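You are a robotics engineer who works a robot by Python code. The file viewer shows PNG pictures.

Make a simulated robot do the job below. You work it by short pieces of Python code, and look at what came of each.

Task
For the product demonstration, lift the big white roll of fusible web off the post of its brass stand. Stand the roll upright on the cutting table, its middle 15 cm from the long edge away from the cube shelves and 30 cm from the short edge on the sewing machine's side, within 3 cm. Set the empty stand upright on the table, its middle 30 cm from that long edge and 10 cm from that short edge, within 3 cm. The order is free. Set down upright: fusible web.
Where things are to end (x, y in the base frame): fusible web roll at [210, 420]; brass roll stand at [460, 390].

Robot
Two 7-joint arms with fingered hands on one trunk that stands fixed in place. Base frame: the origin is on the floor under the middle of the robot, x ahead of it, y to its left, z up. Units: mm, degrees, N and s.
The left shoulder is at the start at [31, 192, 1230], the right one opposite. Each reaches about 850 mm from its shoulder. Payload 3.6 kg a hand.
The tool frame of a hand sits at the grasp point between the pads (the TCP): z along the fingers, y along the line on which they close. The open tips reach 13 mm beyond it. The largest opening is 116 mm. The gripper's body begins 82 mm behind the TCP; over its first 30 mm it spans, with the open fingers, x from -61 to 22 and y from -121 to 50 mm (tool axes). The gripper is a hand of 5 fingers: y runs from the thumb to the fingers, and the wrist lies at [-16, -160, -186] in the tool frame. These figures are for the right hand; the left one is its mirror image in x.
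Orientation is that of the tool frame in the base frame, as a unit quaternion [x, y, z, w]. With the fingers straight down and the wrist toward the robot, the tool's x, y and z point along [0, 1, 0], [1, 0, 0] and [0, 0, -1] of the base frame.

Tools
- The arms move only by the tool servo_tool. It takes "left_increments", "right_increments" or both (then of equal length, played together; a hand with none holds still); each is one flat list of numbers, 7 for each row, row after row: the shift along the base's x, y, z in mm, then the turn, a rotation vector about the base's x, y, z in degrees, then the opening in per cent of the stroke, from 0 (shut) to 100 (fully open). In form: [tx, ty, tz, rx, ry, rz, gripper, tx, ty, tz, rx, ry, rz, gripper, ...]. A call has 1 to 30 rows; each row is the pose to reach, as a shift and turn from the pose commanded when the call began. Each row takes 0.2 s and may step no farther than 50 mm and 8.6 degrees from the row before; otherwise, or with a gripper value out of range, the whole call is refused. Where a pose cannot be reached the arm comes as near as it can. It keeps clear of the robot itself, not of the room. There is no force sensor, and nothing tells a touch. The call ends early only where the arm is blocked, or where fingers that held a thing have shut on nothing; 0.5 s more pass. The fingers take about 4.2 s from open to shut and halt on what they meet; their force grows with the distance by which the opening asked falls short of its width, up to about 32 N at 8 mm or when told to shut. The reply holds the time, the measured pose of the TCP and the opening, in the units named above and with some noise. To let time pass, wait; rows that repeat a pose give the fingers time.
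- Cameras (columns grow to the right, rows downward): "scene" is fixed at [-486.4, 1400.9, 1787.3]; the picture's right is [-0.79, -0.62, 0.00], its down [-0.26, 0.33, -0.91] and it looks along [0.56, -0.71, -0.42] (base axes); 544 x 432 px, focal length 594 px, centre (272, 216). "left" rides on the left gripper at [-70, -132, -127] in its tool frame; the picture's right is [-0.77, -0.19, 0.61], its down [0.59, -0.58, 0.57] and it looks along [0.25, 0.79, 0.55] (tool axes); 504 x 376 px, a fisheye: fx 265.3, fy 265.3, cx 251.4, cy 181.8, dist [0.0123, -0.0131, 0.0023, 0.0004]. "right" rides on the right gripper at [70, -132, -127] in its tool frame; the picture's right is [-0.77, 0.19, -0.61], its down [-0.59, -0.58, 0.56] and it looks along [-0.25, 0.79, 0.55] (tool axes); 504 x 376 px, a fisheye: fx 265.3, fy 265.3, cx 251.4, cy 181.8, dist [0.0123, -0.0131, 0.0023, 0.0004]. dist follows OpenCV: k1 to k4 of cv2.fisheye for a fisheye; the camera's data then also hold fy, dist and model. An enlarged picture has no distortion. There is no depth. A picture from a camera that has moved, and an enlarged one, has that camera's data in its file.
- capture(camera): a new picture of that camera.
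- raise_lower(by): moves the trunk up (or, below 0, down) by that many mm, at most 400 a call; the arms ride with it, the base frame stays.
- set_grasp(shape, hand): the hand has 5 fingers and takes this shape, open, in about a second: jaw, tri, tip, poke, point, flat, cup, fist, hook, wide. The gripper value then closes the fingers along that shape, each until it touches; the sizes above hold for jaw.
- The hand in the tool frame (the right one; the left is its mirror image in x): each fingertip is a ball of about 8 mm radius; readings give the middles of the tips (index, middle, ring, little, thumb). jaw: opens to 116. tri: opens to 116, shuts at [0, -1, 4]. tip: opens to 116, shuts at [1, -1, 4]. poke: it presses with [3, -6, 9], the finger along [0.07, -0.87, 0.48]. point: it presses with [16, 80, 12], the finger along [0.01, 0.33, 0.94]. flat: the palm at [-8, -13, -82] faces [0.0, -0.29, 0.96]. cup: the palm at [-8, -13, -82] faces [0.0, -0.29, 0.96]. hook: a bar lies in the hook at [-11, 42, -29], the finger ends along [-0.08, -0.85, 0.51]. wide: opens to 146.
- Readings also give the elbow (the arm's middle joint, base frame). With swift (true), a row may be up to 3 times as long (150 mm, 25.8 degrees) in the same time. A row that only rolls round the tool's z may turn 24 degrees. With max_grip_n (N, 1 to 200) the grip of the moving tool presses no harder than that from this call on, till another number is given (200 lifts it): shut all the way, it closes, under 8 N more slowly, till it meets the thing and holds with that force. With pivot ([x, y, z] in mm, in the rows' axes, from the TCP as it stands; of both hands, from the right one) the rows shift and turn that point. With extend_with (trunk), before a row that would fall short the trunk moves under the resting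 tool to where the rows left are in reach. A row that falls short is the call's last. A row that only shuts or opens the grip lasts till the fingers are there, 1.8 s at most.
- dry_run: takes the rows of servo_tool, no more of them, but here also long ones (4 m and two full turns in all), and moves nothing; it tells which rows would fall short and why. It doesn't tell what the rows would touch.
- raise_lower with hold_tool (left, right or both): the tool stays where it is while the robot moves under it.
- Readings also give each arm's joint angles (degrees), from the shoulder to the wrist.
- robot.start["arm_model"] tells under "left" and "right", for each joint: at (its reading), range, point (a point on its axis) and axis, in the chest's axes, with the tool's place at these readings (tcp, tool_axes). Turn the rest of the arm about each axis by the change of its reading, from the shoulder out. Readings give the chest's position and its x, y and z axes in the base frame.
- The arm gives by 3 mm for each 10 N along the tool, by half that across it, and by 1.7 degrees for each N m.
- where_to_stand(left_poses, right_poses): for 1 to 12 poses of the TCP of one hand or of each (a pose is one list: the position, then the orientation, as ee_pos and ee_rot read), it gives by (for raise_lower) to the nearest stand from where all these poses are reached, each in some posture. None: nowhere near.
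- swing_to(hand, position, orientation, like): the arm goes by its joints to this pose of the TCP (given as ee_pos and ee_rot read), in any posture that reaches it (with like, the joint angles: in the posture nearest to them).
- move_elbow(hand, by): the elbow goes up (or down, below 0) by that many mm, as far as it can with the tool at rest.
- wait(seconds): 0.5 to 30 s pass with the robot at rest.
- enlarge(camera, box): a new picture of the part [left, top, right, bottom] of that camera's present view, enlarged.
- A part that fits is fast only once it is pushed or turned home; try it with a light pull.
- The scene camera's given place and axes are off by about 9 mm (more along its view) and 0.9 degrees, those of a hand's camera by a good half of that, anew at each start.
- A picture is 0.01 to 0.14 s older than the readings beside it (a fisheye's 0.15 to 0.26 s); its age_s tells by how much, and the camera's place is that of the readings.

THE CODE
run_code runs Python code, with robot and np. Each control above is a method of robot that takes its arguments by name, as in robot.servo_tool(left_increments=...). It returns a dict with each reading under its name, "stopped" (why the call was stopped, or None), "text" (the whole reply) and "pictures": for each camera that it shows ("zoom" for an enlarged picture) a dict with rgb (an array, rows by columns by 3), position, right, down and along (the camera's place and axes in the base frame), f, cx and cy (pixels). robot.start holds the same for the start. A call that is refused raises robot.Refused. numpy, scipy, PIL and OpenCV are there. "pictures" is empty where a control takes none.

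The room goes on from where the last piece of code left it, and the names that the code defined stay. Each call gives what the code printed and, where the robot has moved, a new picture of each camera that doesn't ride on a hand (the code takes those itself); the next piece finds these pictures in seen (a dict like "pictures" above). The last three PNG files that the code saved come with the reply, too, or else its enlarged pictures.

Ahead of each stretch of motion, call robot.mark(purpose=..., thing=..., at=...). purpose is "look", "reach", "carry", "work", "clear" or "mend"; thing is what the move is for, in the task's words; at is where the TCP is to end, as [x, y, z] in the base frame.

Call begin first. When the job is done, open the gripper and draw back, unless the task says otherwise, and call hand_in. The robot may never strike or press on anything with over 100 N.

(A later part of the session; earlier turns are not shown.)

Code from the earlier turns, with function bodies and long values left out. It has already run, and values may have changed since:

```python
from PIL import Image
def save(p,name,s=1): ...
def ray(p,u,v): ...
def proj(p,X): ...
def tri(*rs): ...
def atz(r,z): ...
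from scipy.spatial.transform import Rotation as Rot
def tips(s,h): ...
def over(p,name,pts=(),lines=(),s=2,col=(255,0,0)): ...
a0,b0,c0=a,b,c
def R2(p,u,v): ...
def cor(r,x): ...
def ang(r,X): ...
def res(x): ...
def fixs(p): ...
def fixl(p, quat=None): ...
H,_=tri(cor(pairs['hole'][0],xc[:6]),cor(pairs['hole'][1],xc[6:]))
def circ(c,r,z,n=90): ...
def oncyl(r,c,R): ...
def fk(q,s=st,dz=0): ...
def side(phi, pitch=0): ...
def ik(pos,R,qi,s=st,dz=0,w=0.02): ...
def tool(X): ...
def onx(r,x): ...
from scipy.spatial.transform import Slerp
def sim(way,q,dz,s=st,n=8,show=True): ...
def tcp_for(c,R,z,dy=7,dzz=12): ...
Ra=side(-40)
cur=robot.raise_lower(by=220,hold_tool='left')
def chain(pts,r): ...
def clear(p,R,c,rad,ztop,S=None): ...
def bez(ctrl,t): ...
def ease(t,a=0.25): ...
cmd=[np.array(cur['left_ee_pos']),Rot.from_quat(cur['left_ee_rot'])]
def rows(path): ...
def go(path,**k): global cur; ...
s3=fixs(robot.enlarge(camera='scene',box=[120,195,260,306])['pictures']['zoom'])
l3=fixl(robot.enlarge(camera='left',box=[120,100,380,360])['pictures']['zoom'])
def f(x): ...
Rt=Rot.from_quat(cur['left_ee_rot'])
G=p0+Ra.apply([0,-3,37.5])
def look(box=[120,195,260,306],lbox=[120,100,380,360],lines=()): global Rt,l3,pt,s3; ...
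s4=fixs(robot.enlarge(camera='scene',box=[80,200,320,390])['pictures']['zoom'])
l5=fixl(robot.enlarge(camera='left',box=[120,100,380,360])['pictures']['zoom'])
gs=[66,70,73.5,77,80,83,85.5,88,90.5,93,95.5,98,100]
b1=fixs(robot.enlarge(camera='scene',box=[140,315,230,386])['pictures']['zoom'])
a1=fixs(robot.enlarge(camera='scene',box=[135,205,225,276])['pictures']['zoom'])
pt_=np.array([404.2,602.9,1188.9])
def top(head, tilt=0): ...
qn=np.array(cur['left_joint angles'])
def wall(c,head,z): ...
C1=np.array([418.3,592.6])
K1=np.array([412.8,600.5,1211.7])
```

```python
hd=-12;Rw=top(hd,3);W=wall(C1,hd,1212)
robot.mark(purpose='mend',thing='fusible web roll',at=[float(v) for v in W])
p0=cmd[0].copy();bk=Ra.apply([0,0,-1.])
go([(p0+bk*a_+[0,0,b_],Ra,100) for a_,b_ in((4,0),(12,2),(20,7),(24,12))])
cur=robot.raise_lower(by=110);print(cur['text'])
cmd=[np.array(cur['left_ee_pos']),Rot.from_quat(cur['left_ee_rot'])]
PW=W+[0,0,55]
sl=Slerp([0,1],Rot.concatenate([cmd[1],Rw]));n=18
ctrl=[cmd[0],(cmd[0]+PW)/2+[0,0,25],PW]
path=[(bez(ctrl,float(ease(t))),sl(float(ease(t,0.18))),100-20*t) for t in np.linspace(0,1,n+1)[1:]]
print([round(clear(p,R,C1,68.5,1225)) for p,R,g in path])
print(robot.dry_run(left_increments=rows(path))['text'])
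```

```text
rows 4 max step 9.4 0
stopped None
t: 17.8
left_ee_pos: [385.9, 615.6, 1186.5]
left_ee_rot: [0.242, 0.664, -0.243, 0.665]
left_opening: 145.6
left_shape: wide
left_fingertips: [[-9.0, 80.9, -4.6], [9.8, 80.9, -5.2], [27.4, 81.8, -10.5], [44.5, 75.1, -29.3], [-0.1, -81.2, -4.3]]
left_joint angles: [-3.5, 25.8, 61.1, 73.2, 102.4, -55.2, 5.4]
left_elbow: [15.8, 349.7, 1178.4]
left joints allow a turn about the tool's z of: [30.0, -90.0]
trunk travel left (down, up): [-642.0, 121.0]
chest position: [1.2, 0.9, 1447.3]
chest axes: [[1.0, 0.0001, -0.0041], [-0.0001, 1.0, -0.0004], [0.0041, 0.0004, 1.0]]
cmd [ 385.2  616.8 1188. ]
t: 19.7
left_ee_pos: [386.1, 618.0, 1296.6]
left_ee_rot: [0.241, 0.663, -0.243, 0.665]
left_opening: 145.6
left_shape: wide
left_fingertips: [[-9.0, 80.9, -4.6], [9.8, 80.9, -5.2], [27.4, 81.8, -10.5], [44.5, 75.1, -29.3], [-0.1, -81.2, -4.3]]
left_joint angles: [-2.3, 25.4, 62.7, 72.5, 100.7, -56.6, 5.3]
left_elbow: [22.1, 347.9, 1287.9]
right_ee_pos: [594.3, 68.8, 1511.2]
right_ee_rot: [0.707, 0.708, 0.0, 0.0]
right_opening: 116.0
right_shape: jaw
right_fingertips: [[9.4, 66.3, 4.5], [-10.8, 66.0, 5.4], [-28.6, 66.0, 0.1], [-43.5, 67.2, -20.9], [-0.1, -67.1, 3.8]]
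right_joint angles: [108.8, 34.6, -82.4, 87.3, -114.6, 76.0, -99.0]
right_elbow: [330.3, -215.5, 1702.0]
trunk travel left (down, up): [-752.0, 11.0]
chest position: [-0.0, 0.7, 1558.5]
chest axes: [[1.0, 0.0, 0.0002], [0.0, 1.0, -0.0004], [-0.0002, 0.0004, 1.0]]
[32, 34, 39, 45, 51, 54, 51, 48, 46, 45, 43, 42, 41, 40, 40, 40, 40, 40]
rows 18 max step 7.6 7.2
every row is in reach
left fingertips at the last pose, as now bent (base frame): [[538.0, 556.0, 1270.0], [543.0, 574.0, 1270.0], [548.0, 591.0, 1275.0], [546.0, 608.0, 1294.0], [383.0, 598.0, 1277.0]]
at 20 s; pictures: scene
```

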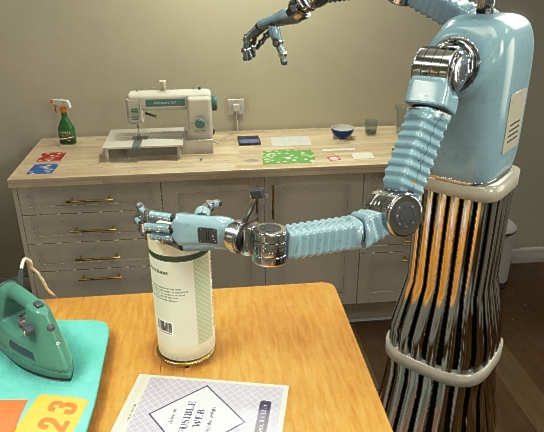

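```python
robot.mark(purpose='reach',thing='fusible web roll',at=[float(v) for v in W])
cur=robot.set_grasp(shape='tri',hand='left')
PW=W+[0,0,36]
ctrl=[cmd[0],cmd[0]+[30,-15,10],PW+[0,0,45],PW]
path=[(bez(ctrl,float(ease(t))),sl(float(ease(t,0.18))),100-54*min(1,t/0.8)) for t in np.linspace(0,1,n+1)[1:]]
print([round(clear(p,R,C1,68.5,1225)) for p,R,g in path])
go(path)
look(box=[135,180,235,259],lines=[circ(C1,68.4,1225),circ(C1,23.2,1225)])
```

```text
[32, 34, 39, 45, 51, 53, 50, 48, 45, 42, 38, 35, 31, 27, 24, 23, 22, 21]
rows 18 max step 8.5 7.2
stopped None
t: 24.7
left_ee_pos: [461.0, 582.6, 1250.5]
left_ee_rot: [0.777, 0.629, -0.018, -0.02]
left_opening: 53.8
left_shape: tri
left_fingertips: [[-9.7, 34.4, 5.1], [9.7, 33.6, 4.7], [25.4, -26.0, -51.2], [37.2, -29.4, -59.9], [0.6, -34.4, 4.9]]
left_joint angles: [10.4, 55.0, 27.1, 64.5, 73.7, -71.7, -47.6]
left_elbow: [91.8, 454.8, 1401.7]
left joints allow a turn about the tool's z of: [20.0, -140.0]
trunk travel left (down, up): [-752.0, 11.0]
chest position: [-0.2, 0.7, 1558.5]
chest axes: [[1.0, 0.0, 0.0003], [0.0, 1.0, -0.0005], [-0.0003, 0.0005, 1.0]]
cmd [ 463.   583.1 1248. ]
at 25 s; pictures: scene, a.png, b.png
```

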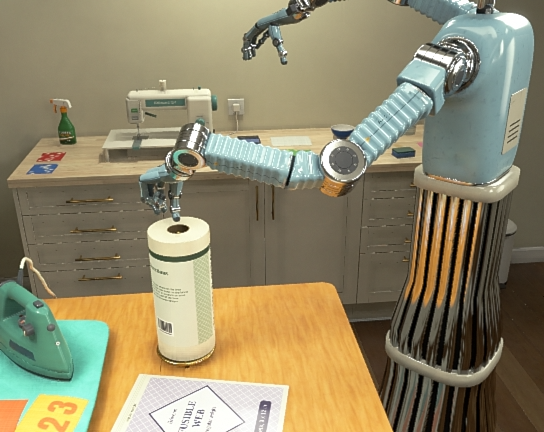

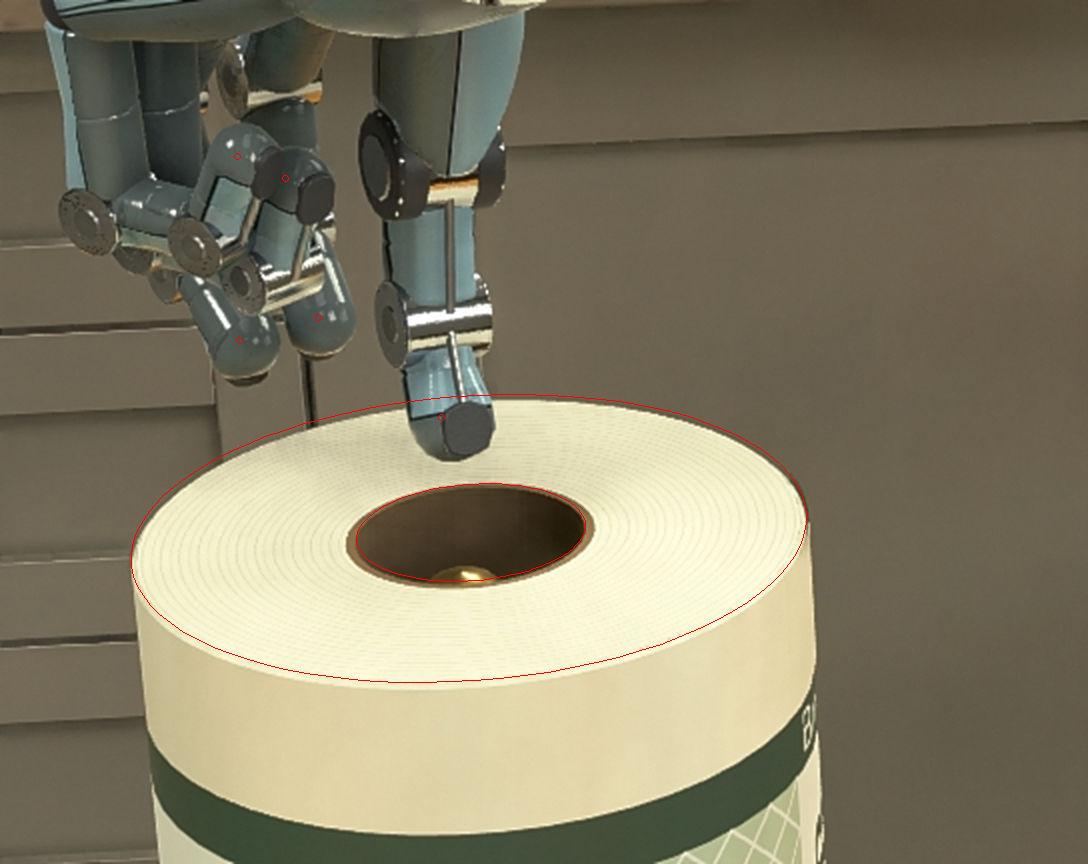

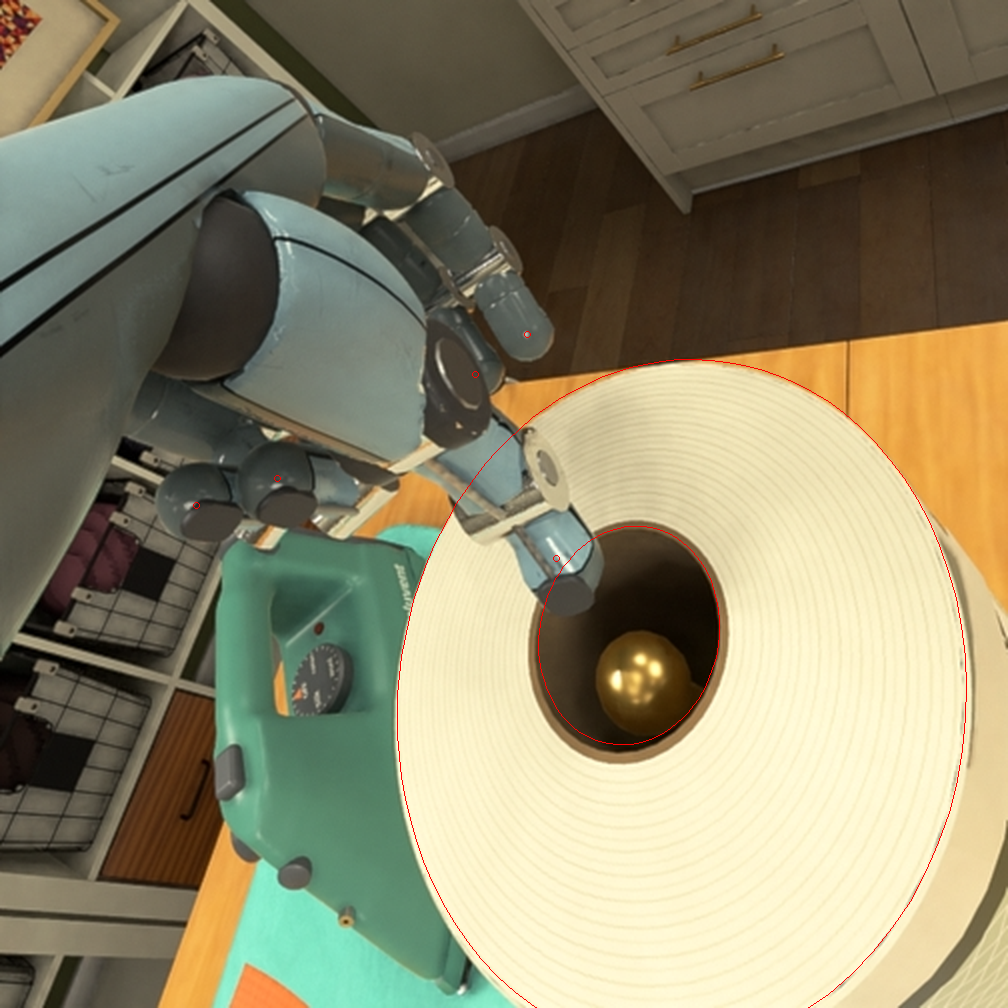

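```python
hc,e=tri(R2(s3,470.5,536),R2(l3,630,636));print('hole',hc,e[0])
kc,e=tri(R2(s3,466,613),R2(l3,644,683));print('knob',kc,e[0])
for uv in[(596,683),(644,631),(692,683)]:
    o,d=R2(l3,*uv);print('knob r',np.linalg.norm(np.cross(kc-o,d)))
ip,e=tri(R2(s3,435,322),R2(l3,508,492));print('IP',ip,tool(ip),e[0])
tp,e=tri(R2(s3,451,418),R2(l3,563,566));print('tip',tp,tool(tp),e[0])
print(tips(cur,'left'))
pts=np.array([atz(R2(l3,*uv),1224.6) for uv in[(536,650),(636,526),(722,630),(575,548),(700,560),(690,716)]]);print(np.linalg.norm(pts[:,:2]-hc[:2],axis=1))
u=np.array([np.cos(np.radians(hd)),np.sin(np.radians(hd)),0])
for sh in(0,1,2,3):
    print(sh,'wall gap',23.2-np.linalg.norm((tp+u*sh-hc)[:2])-8.8,'knob gap',np.linalg.norm((tp+u*sh-kc)[:2])-18.8,'IP gap',np.linalg.norm(ip+u*sh+[0,0,-39]-kc)-18.8,'fingers',np.linalg.norm((tips(cur,'left')[:2]+u*sh-hc)[:,:2],axis=1)-68.5-7.8)
```

```text
hole [ 417.1  593.1 1224. ] 0.8509419844996011
knob [ 413.4  599.8 1210.6] 0.17045379904399605
knob r 10.902603219912203
knob r 11.022764937847214
knob r 11.034301960625887
IP [ 433.1  585.8 1266. ] [ -2.7 -28.7 -13.9] 0.5538706575173478
tip [ 424.8  590.  1247.7] [ -0.3 -36.8   4.8] 0.18320703870952487
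[[ 492.3  566.  1243.6]
 [ 495.6  585.1 1244. ]
 [ 443.6  612.4 1303. ]
 [ 443.2  624.6 1311.8]
 [ 427.3  590.4 1247.5]]
[24.5 24.6 23.1 25.9 23.7 22.6]
0 wall gap 6.1901358110333025 knob gap -3.8222889761604133 IP gap 10.392213709353715 fingers [3.6 2.6]
1 wall gap 5.202401895861085 knob gap -2.9357312654349244 IP gap 11.160624703675825 fingers [4.6 3.6]
2 wall gap 4.212274455540092 knob gap -2.0364020135488268 IP gap 11.942360417125393 fingers [5.6 4.6]
3 wall gap 3.220389423006541 knob gap -1.1262507537250457 IP gap 12.736429972309356 fingers [6.6 5.5]
at 25 s; pictures: none, as the robot has not moved
```

```python
print('IP -x disc',onx(R2(l3,546,466),-13.5),'+x disc',onx(R2(s3,392,322),10))
print('MCP -x disc',onx(R2(l3,455,368),-18.5),'+x disc',onx(R2(s3,375,165),12))
print('idx DIP',onx(R2(l3,506,250),-18.8),'PIP',onx(R2(l3,434,158),-21))
print('ring DIP',onx(R2(s3,243,283),35),'ring PIP',onx(R2(s3,135,245),38),'little DIP',onx(R2(s3,195,246),47),'little PIP',onx(R2(s3,87,222),53))
s5=fixs(robot.enlarge(camera='scene',box=[138,178,208,234])['pictures']['zoom']);save(s5,'a.png',2)
l6=fixl(robot.enlarge(camera='left',box=[195,160,335,300])['pictures']['zoom']);over(l6,'b.png',tips(cur,'left'))
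```

```text
IP -x disc [-13.5 -30.2 -16.2] +x disc [ 10.  -35.  -18.7]
MCP -x disc [-18.5 -30.8 -50.2] +x disc [ 12.  -38.6 -54. ]
idx DIP [-18.8  50.5 -11.5] PIP [-21.   59.5 -43.2]
ring DIP [ 35.  -21.2 -30.1] ring PIP [ 38.   19.  -28.2] little DIP [ 47.  -26.2 -42.6] little PIP [ 53.    8.4 -40.1]
at 25 s; pictures: a.png, b.png
```

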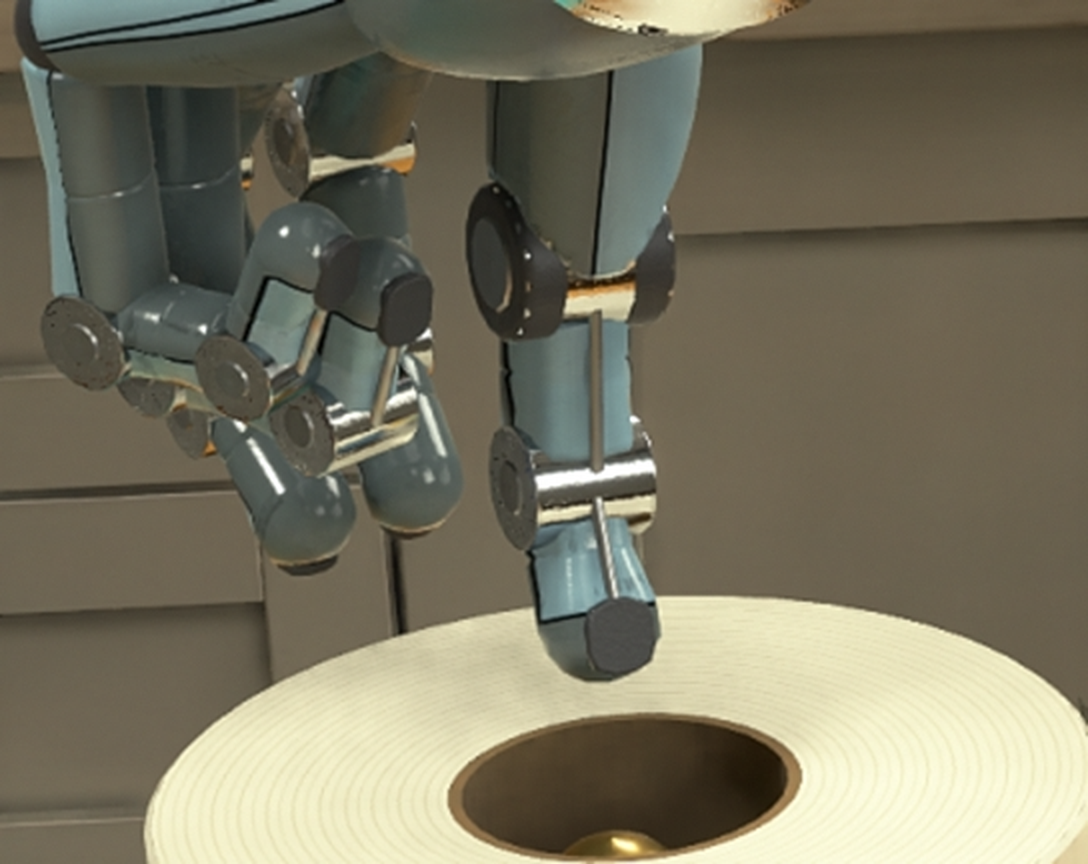

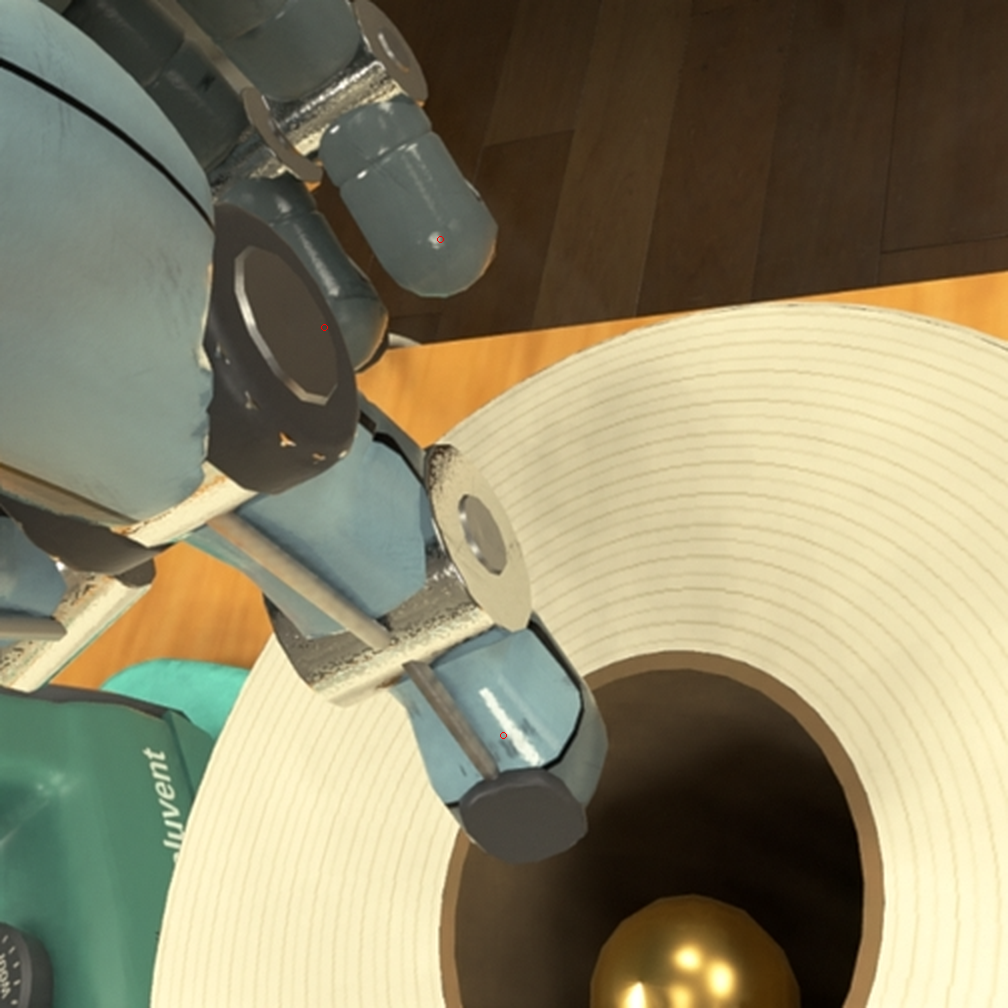

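```python
C1=np.array([417.3,593.2]);hd=-18;Rw=top(hd,-8)
def uv(h): return np.array([np.cos(np.radians(h)),np.sin(np.radians(h)),0])
TH=np.array([C1[0],C1[1],1202.])+13.2*uv(-24)
W=TH-Rw.apply([0,-33.7,4.8]);print(TH,W)
robot.mark(purpose='reach',thing='fusible web roll',at=[float(v) for v in W])
p0=cmd[0].copy();sl=Slerp([0,1],Rot.concatenate([cmd[1],Rw]));E=W+[0,0,25]
go([(bez([p0,E+[0,0,7],E],t),sl(min(1,t*1.2)),43) for t in(0.15,0.45,0.8,1)])
look(box=[135,180,235,259],lbox=[195,160,335,300],lines=[circ(C1,68.4,1224),circ(C1,23.2,1224)])
print(tips(cur,'left'))
```

```text
[ 429.4  587.8 1202. ] [ 460.5  577.7 1211.4]
rows 4 max step 4.5 5.3
stopped None
t: 25.9
left_ee_pos: [460.1, 574.2, 1237.4]
left_ee_rot: [0.808, 0.585, 0.043, 0.059]
left_opening: 50.7
left_shape: tri
left_fingertips: [[-9.4, 32.0, 4.9], [10.9, 32.9, 5.4], [26.6, -27.4, -51.8], [37.2, -29.4, -59.9], [0.6, -32.9, 5.4]]
left_joint angles: [9.1, 50.6, 34.0, 58.9, 83.9, -71.4, -65.6]
left_elbow: [88.9, 441.9, 1380.0]
left joints allow a turn about the tool's z of: [10.0, -160.0]
trunk travel left (down, up): [-752.0, 11.0]
chest position: [-0.0, 0.5, 1558.5]
chest axes: [[1.0, 0.0001, 0.0002], [-0.0001, 1.0, -0.0003], [-0.0002, 0.0003, 1.0]]
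cmd [ 460.5  577.7 1236.4]
[[ 487.9  555.2 1237.2]
 [ 495.2  574.2 1236.9]
 [ 435.5  610.3 1284.7]
 [ 435.8  621.3 1292.4]
 [ 430.1  584.7 1227.3]]
at 26 s; pictures: scene, a.png, b.png
```

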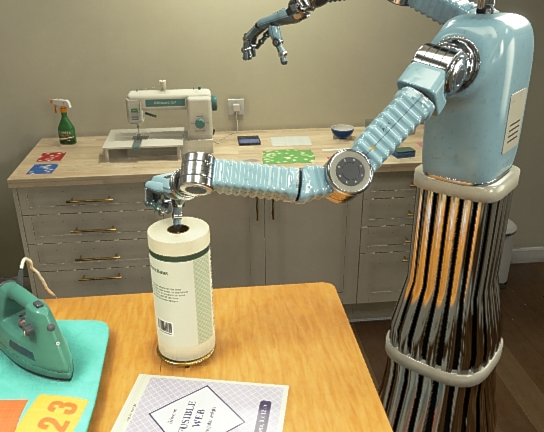

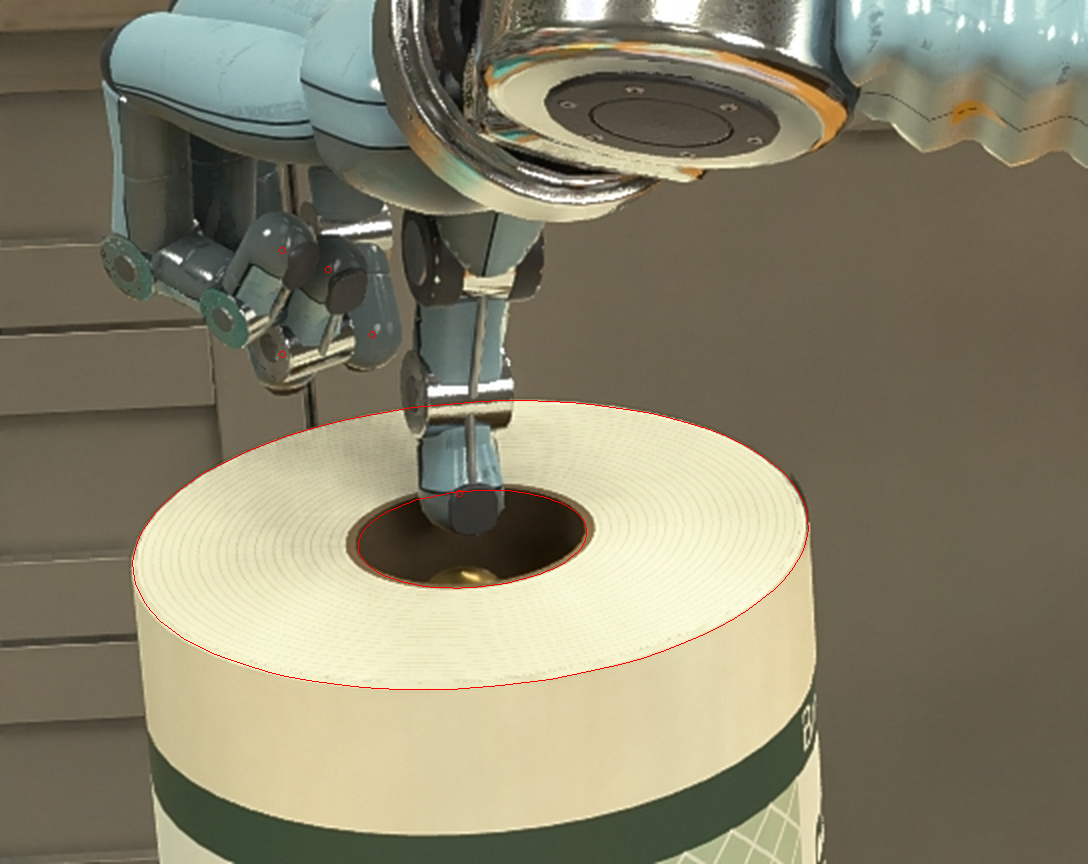

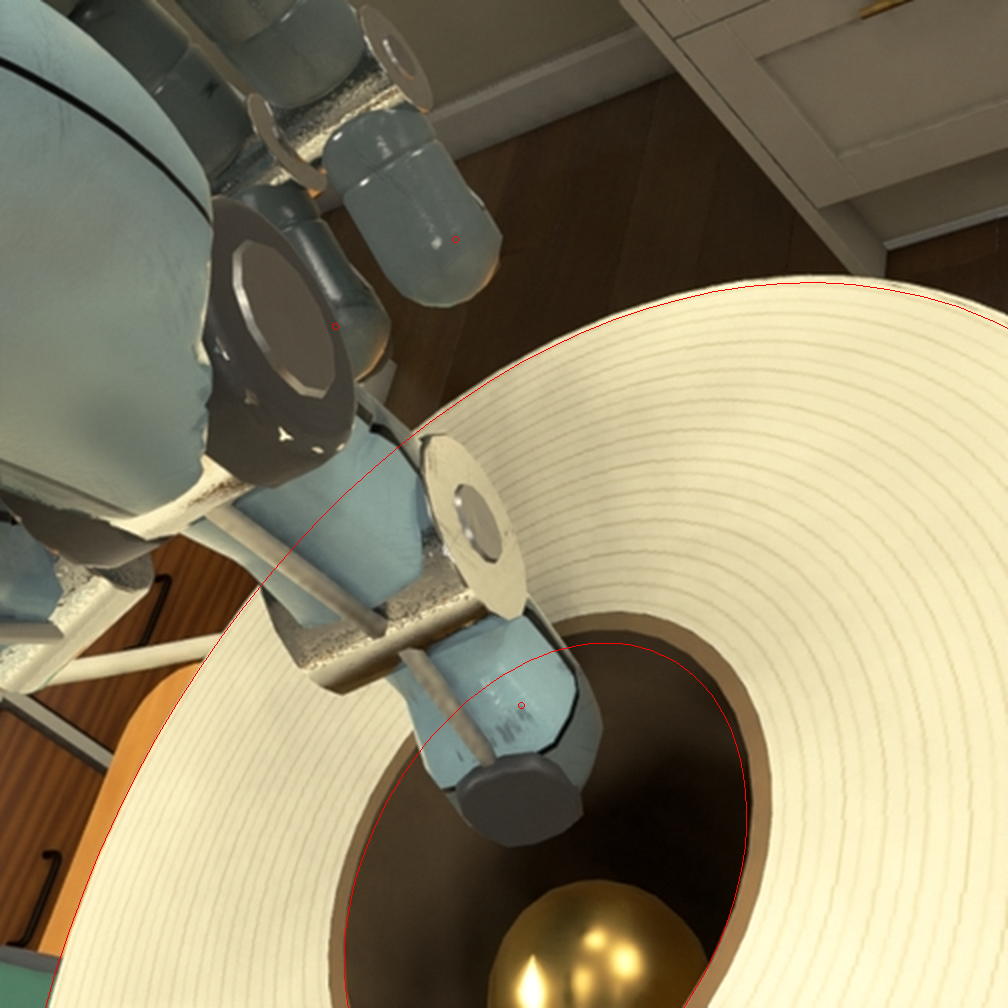

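```python
W=W+[-0.4,1.3,-0.5]
go([(W+[0,0,z],Rw,43) for z in(24,20,14,8,3,0)])
look(box=[135,190,235,269],lbox=[195,150,345,300],lines=[circ(C1,68.4,1224),circ(C1,23.2,1224)])
print(tips(cur,'left'))
b2=fixs(robot.enlarge(camera='scene',box=[140,315,230,386])['pictures']['zoom'])
Image.fromarray(np.hstack([b1['rgb'],b2['rgb']]).astype(np.uint8)).save('c.png')
```

```text
rows 6 max step 6.0 0.0
stopped None
t: 27.5
left_ee_pos: [461.0, 576.6, 1213.7]
left_ee_rot: [0.808, 0.584, 0.042, 0.057]
left_opening: 48.7
left_shape: tri
left_fingertips: [[-8.6, 32.7, 4.5], [10.9, 32.9, 5.4], [26.6, -27.4, -51.8], [37.2, -29.4, -59.9], [0.4, -32.3, 5.0]]
left_joint angles: [10.2, 49.4, 33.4, 54.6, 83.8, -70.3, -69.8]
left_elbow: [89.6, 438.2, 1376.1]
left joints allow a turn about the tool's z of: [10.0, -150.0]
trunk travel left (down, up): [-752.0, 11.0]
chest position: [0.1, -0.2, 1559.2]
chest axes: [[1.0, -0.0002, 0.0003], [0.0002, 1.0, 0.0], [-0.0003, 0.0, 1.0]]
cmd [ 460.1  579.  1210.9]
[[ 489.6  558.1 1213.9]
 [ 496.1  576.5 1213. ]
 [ 436.6  612.6 1261.1]
 [ 437.   623.6 1268.9]
 [ 431.4  586.8 1204.2]]
at 27 s; pictures: scene, a.png, b.png, c.png
```

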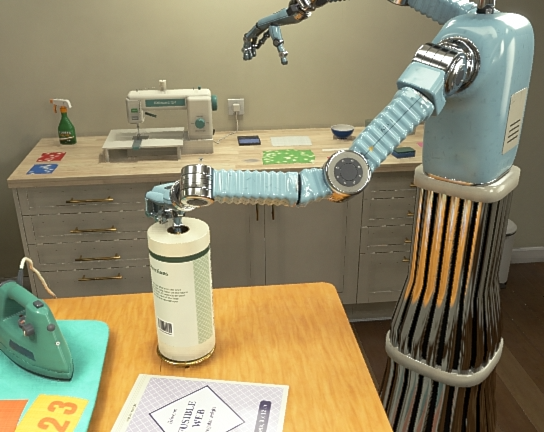

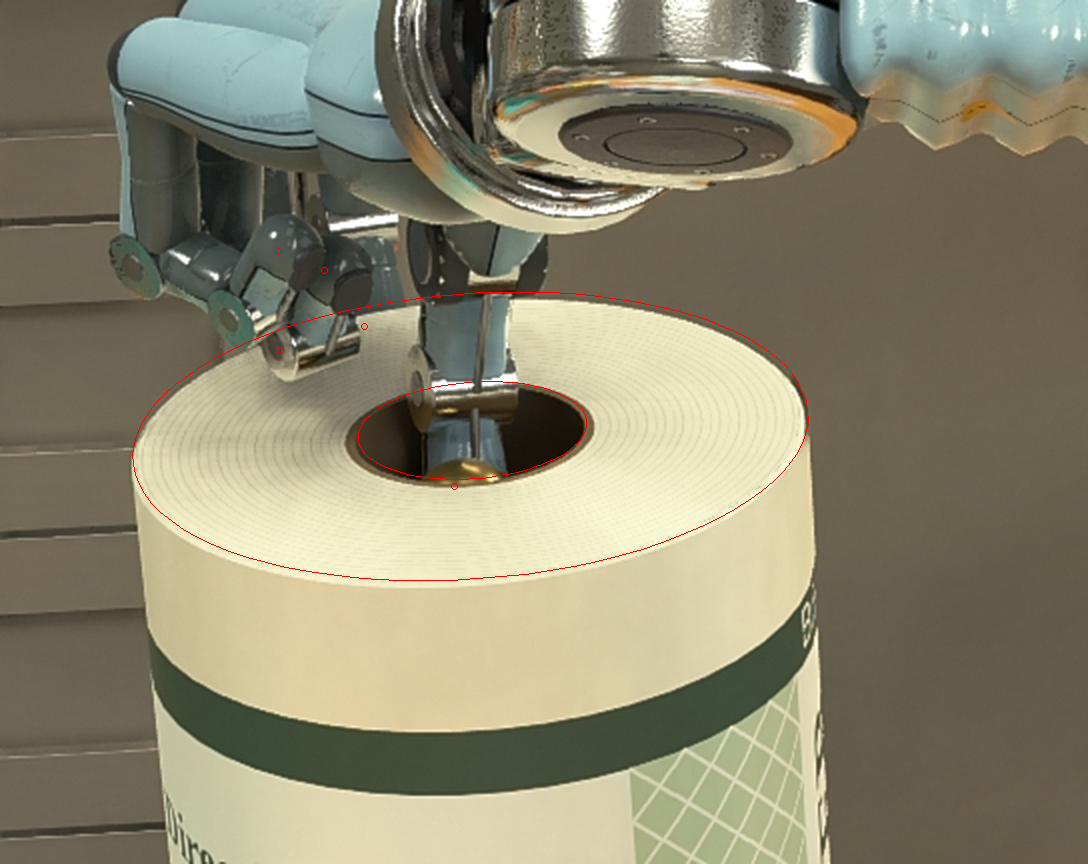

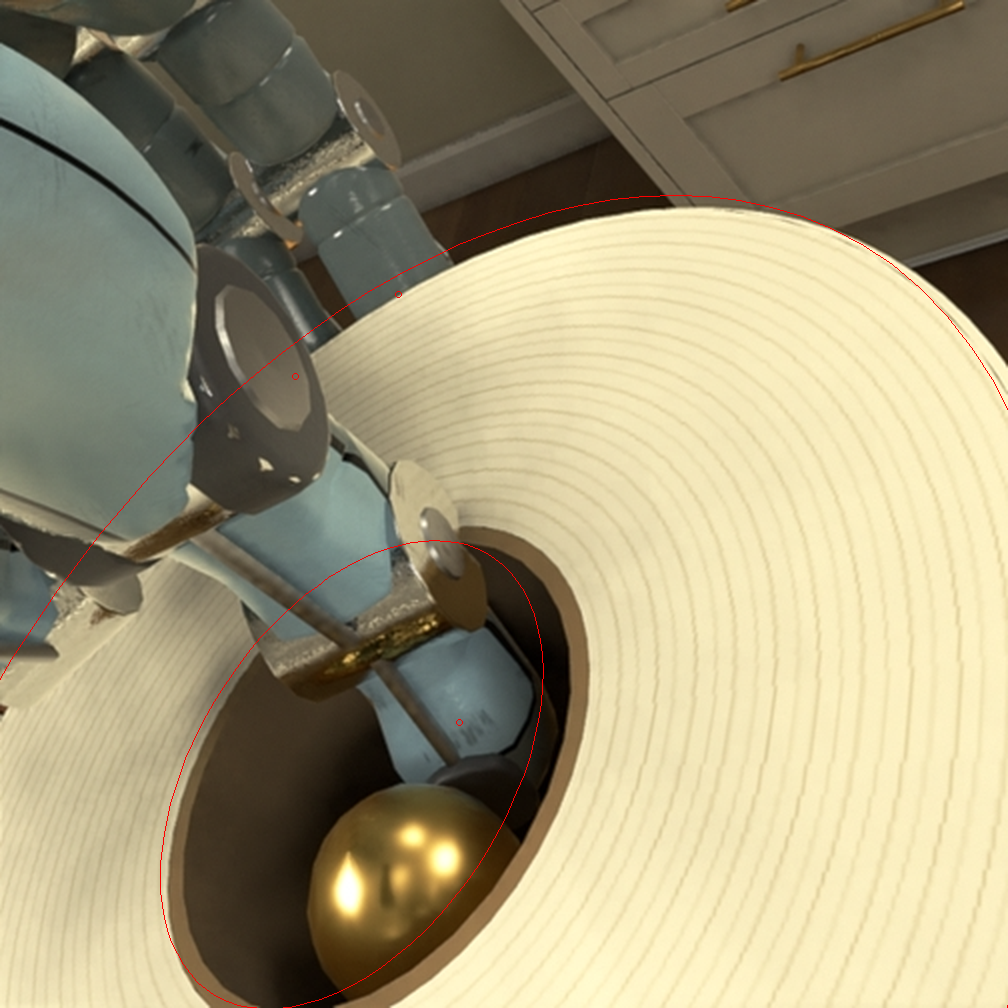

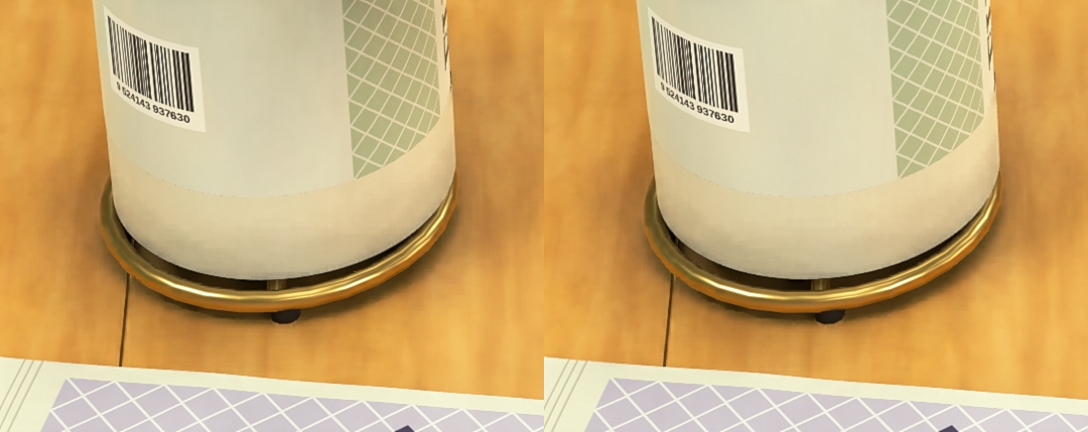

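```python
W=W+[0,0,-3]
go([(W,Rw,43),(W,Rw,0)])
look(box=[135,190,235,269],lbox=[195,150,345,300],lines=[circ(C1,68.4,1224),circ(C1,23.2,1224)])
print(tips(cur,'left'));lg=l3;curg=cur
b2=fixs(robot.enlarge(camera='scene',box=[140,315,230,386])['pictures']['zoom'])
Image.fromarray(np.hstack([b1['rgb'],b2['rgb']]).astype(np.uint8)).save('c.png')
```

```text
rows 2 max step 3.0 0
stopped None
t: 28.8
left_ee_pos: [459.0, 577.9, 1212.0]
left_ee_rot: [0.809, 0.582, 0.047, 0.064]
left_opening: 34.6
left_shape: tri
left_fingertips: [[-9.9, 30.4, 4.0], [9.3, 31.1, 4.1], [24.1, -28.4, -59.1], [36.4, -28.3, -67.4], [0.0, -22.2, 4.4]]
left_joint angles: [10.3, 49.0, 34.0, 53.5, 84.5, -70.3, -71.7]
left_elbow: [91.5, 436.9, 1376.5]
left joints allow a turn about the tool's z of: [10.0, -150.0]
trunk travel left (down, up): [-752.0, 11.0]
chest position: [-1.1, 0.5, 1558.2]
chest axes: [[1.0, 0.0002, 0.0007], [-0.0002, 1.0, 0.0001], [-0.0007, -0.0001, 1.0]]
cmd [ 460.1  579.  1207.9]
[[ 484.9  558.8 1212.8]
 [ 491.7  576.8 1212.9]
 [ 431.2  612.6 1265.9]
 [ 433.9  624.6 1274.1]
 [ 438.9  584.7 1204.1]]
at 29 s; pictures: scene, a.png, b.png, c.png
```

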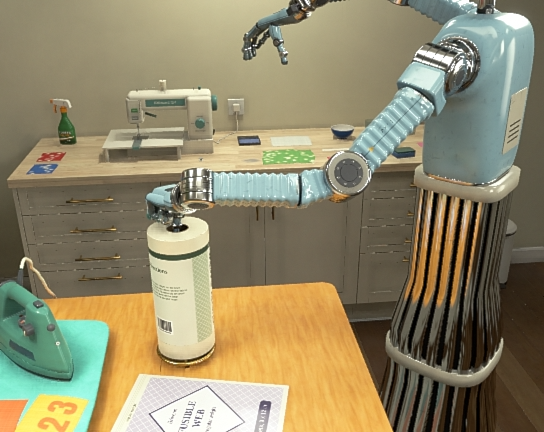

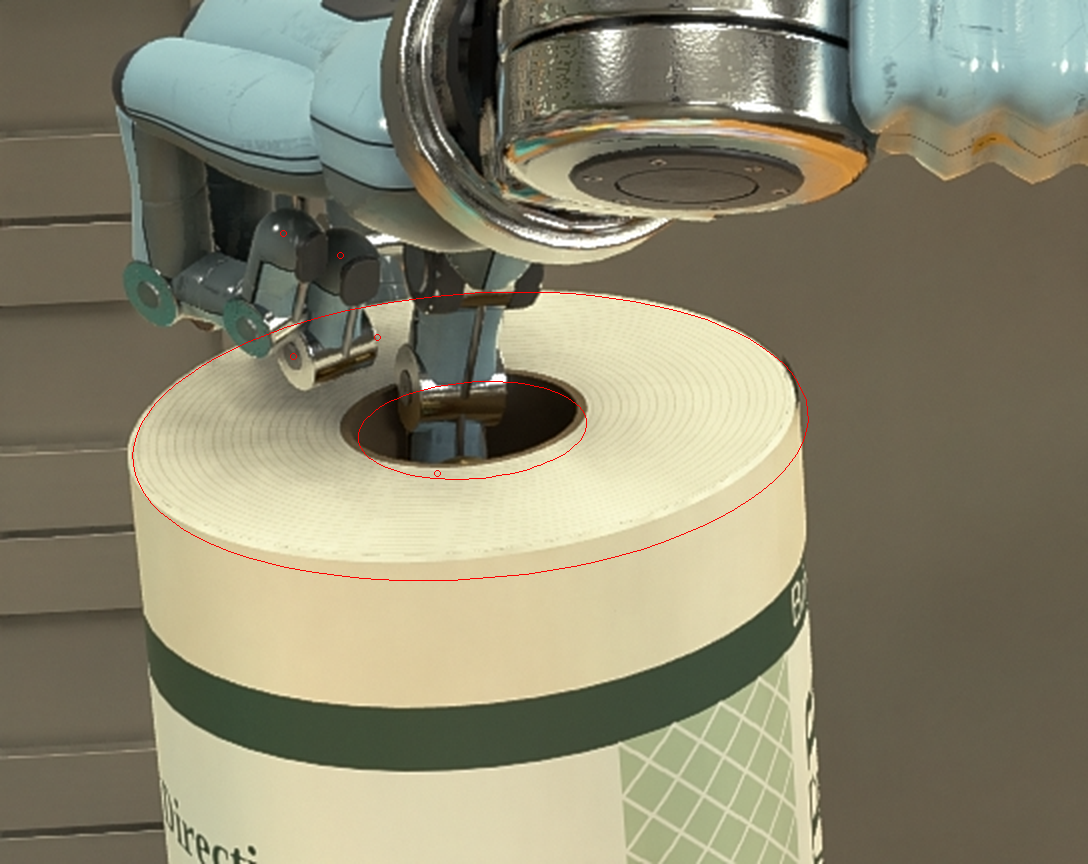

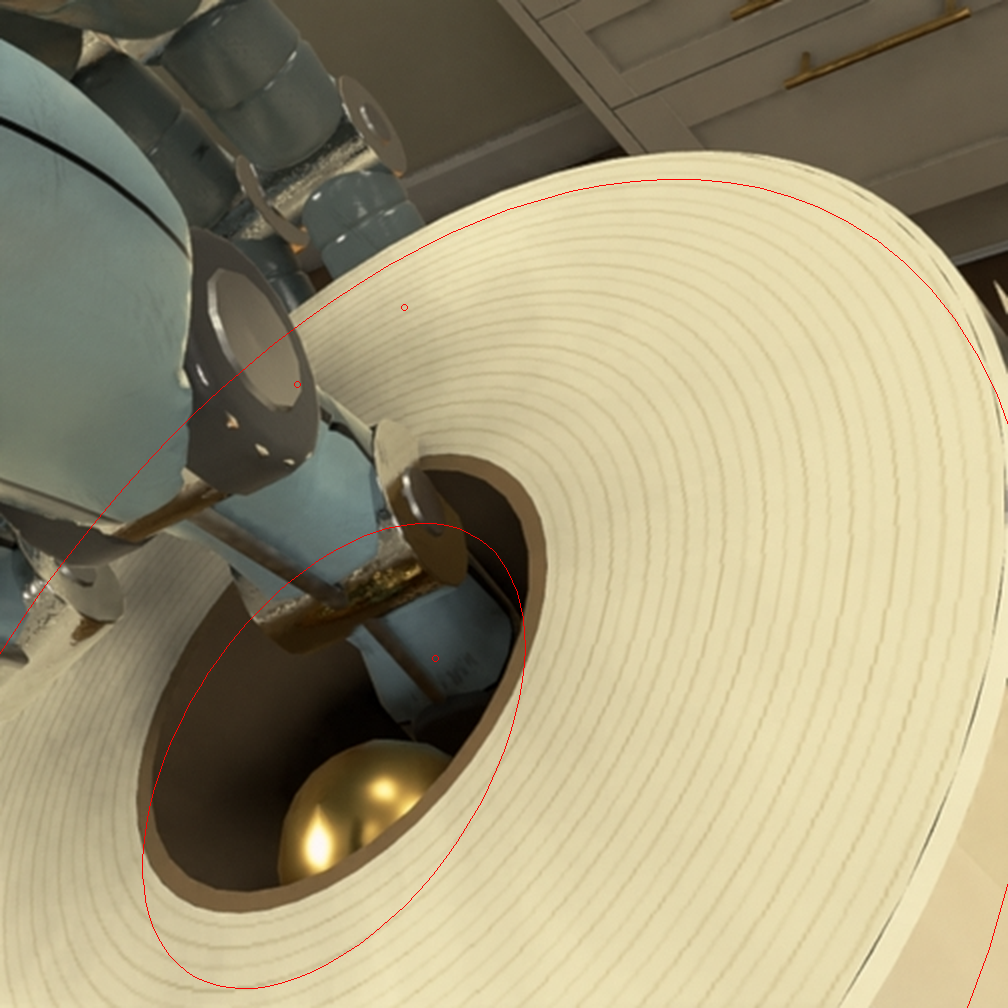

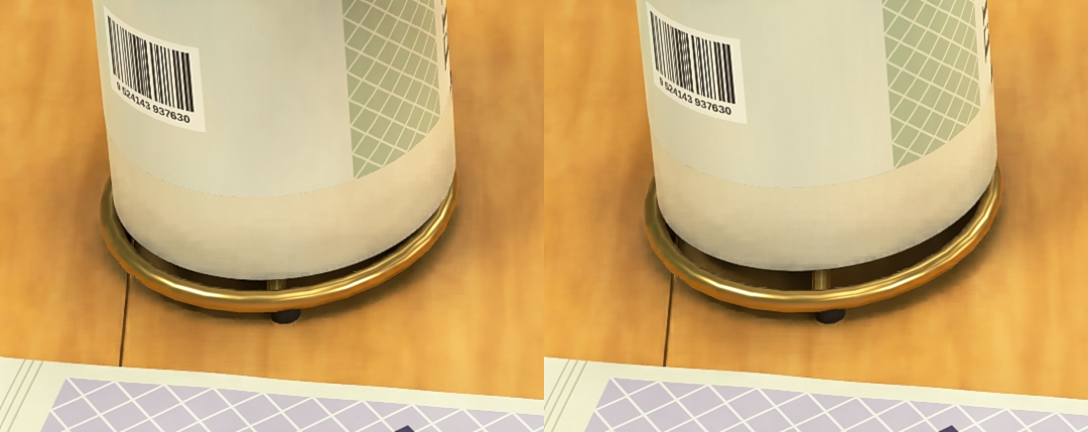

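```python
robot.mark(purpose='carry',thing='fusible web roll',at=[251,406,1196])
sh=np.array([-4,4.5,0])
go([(W+[0,0,z]+sh*k,Rw,0) for z,k in((3,0),(9,0.1),(17,.4),(25,.8),(30,1))])
look(box=[135,180,235,259],lbox=[195,150,345,300],lines=[circ(K1,68.4,1250),circ(K1,23.2,1250)])
b2=fixs(robot.enlarge(camera='scene',box=[140,305,240,384])['pictures']['zoom'])
over(b2,'c.png',lines=[circ(K1,68.4,942)])
```

```text
rows 5 max step 8.4 0
stopped None
t: 30.8
left_ee_pos: [455.4, 581.5, 1240.4]
left_ee_rot: [0.808, 0.585, 0.042, 0.058]
left_opening: 37.1
left_shape: tri
left_fingertips: [[-9.3, 28.1, 5.0], [10.3, 29.8, 5.3], [26.1, -26.0, -65.2], [37.6, -27.0, -71.7], [0.1, -23.7, 3.3]]
left_joint angles: [8.6, 51.1, 34.6, 59.1, 84.1, -72.0, -65.5]
left_elbow: [83.5, 441.2, 1384.0]
left joints allow a turn about the tool's z of: [10.0, -160.0]
trunk travel left (down, up): [-752.0, 11.0]
chest position: [2.6, 1.8, 1558.5]
chest axes: [[1.0, 0.0, -0.0006], [0.0, 1.0, -0.0017], [0.0006, 0.0017, 1.0]]
cmd [ 456.1  583.5 1237.9]
at 31 s; pictures: scene, a.png, b.png, c.png
```

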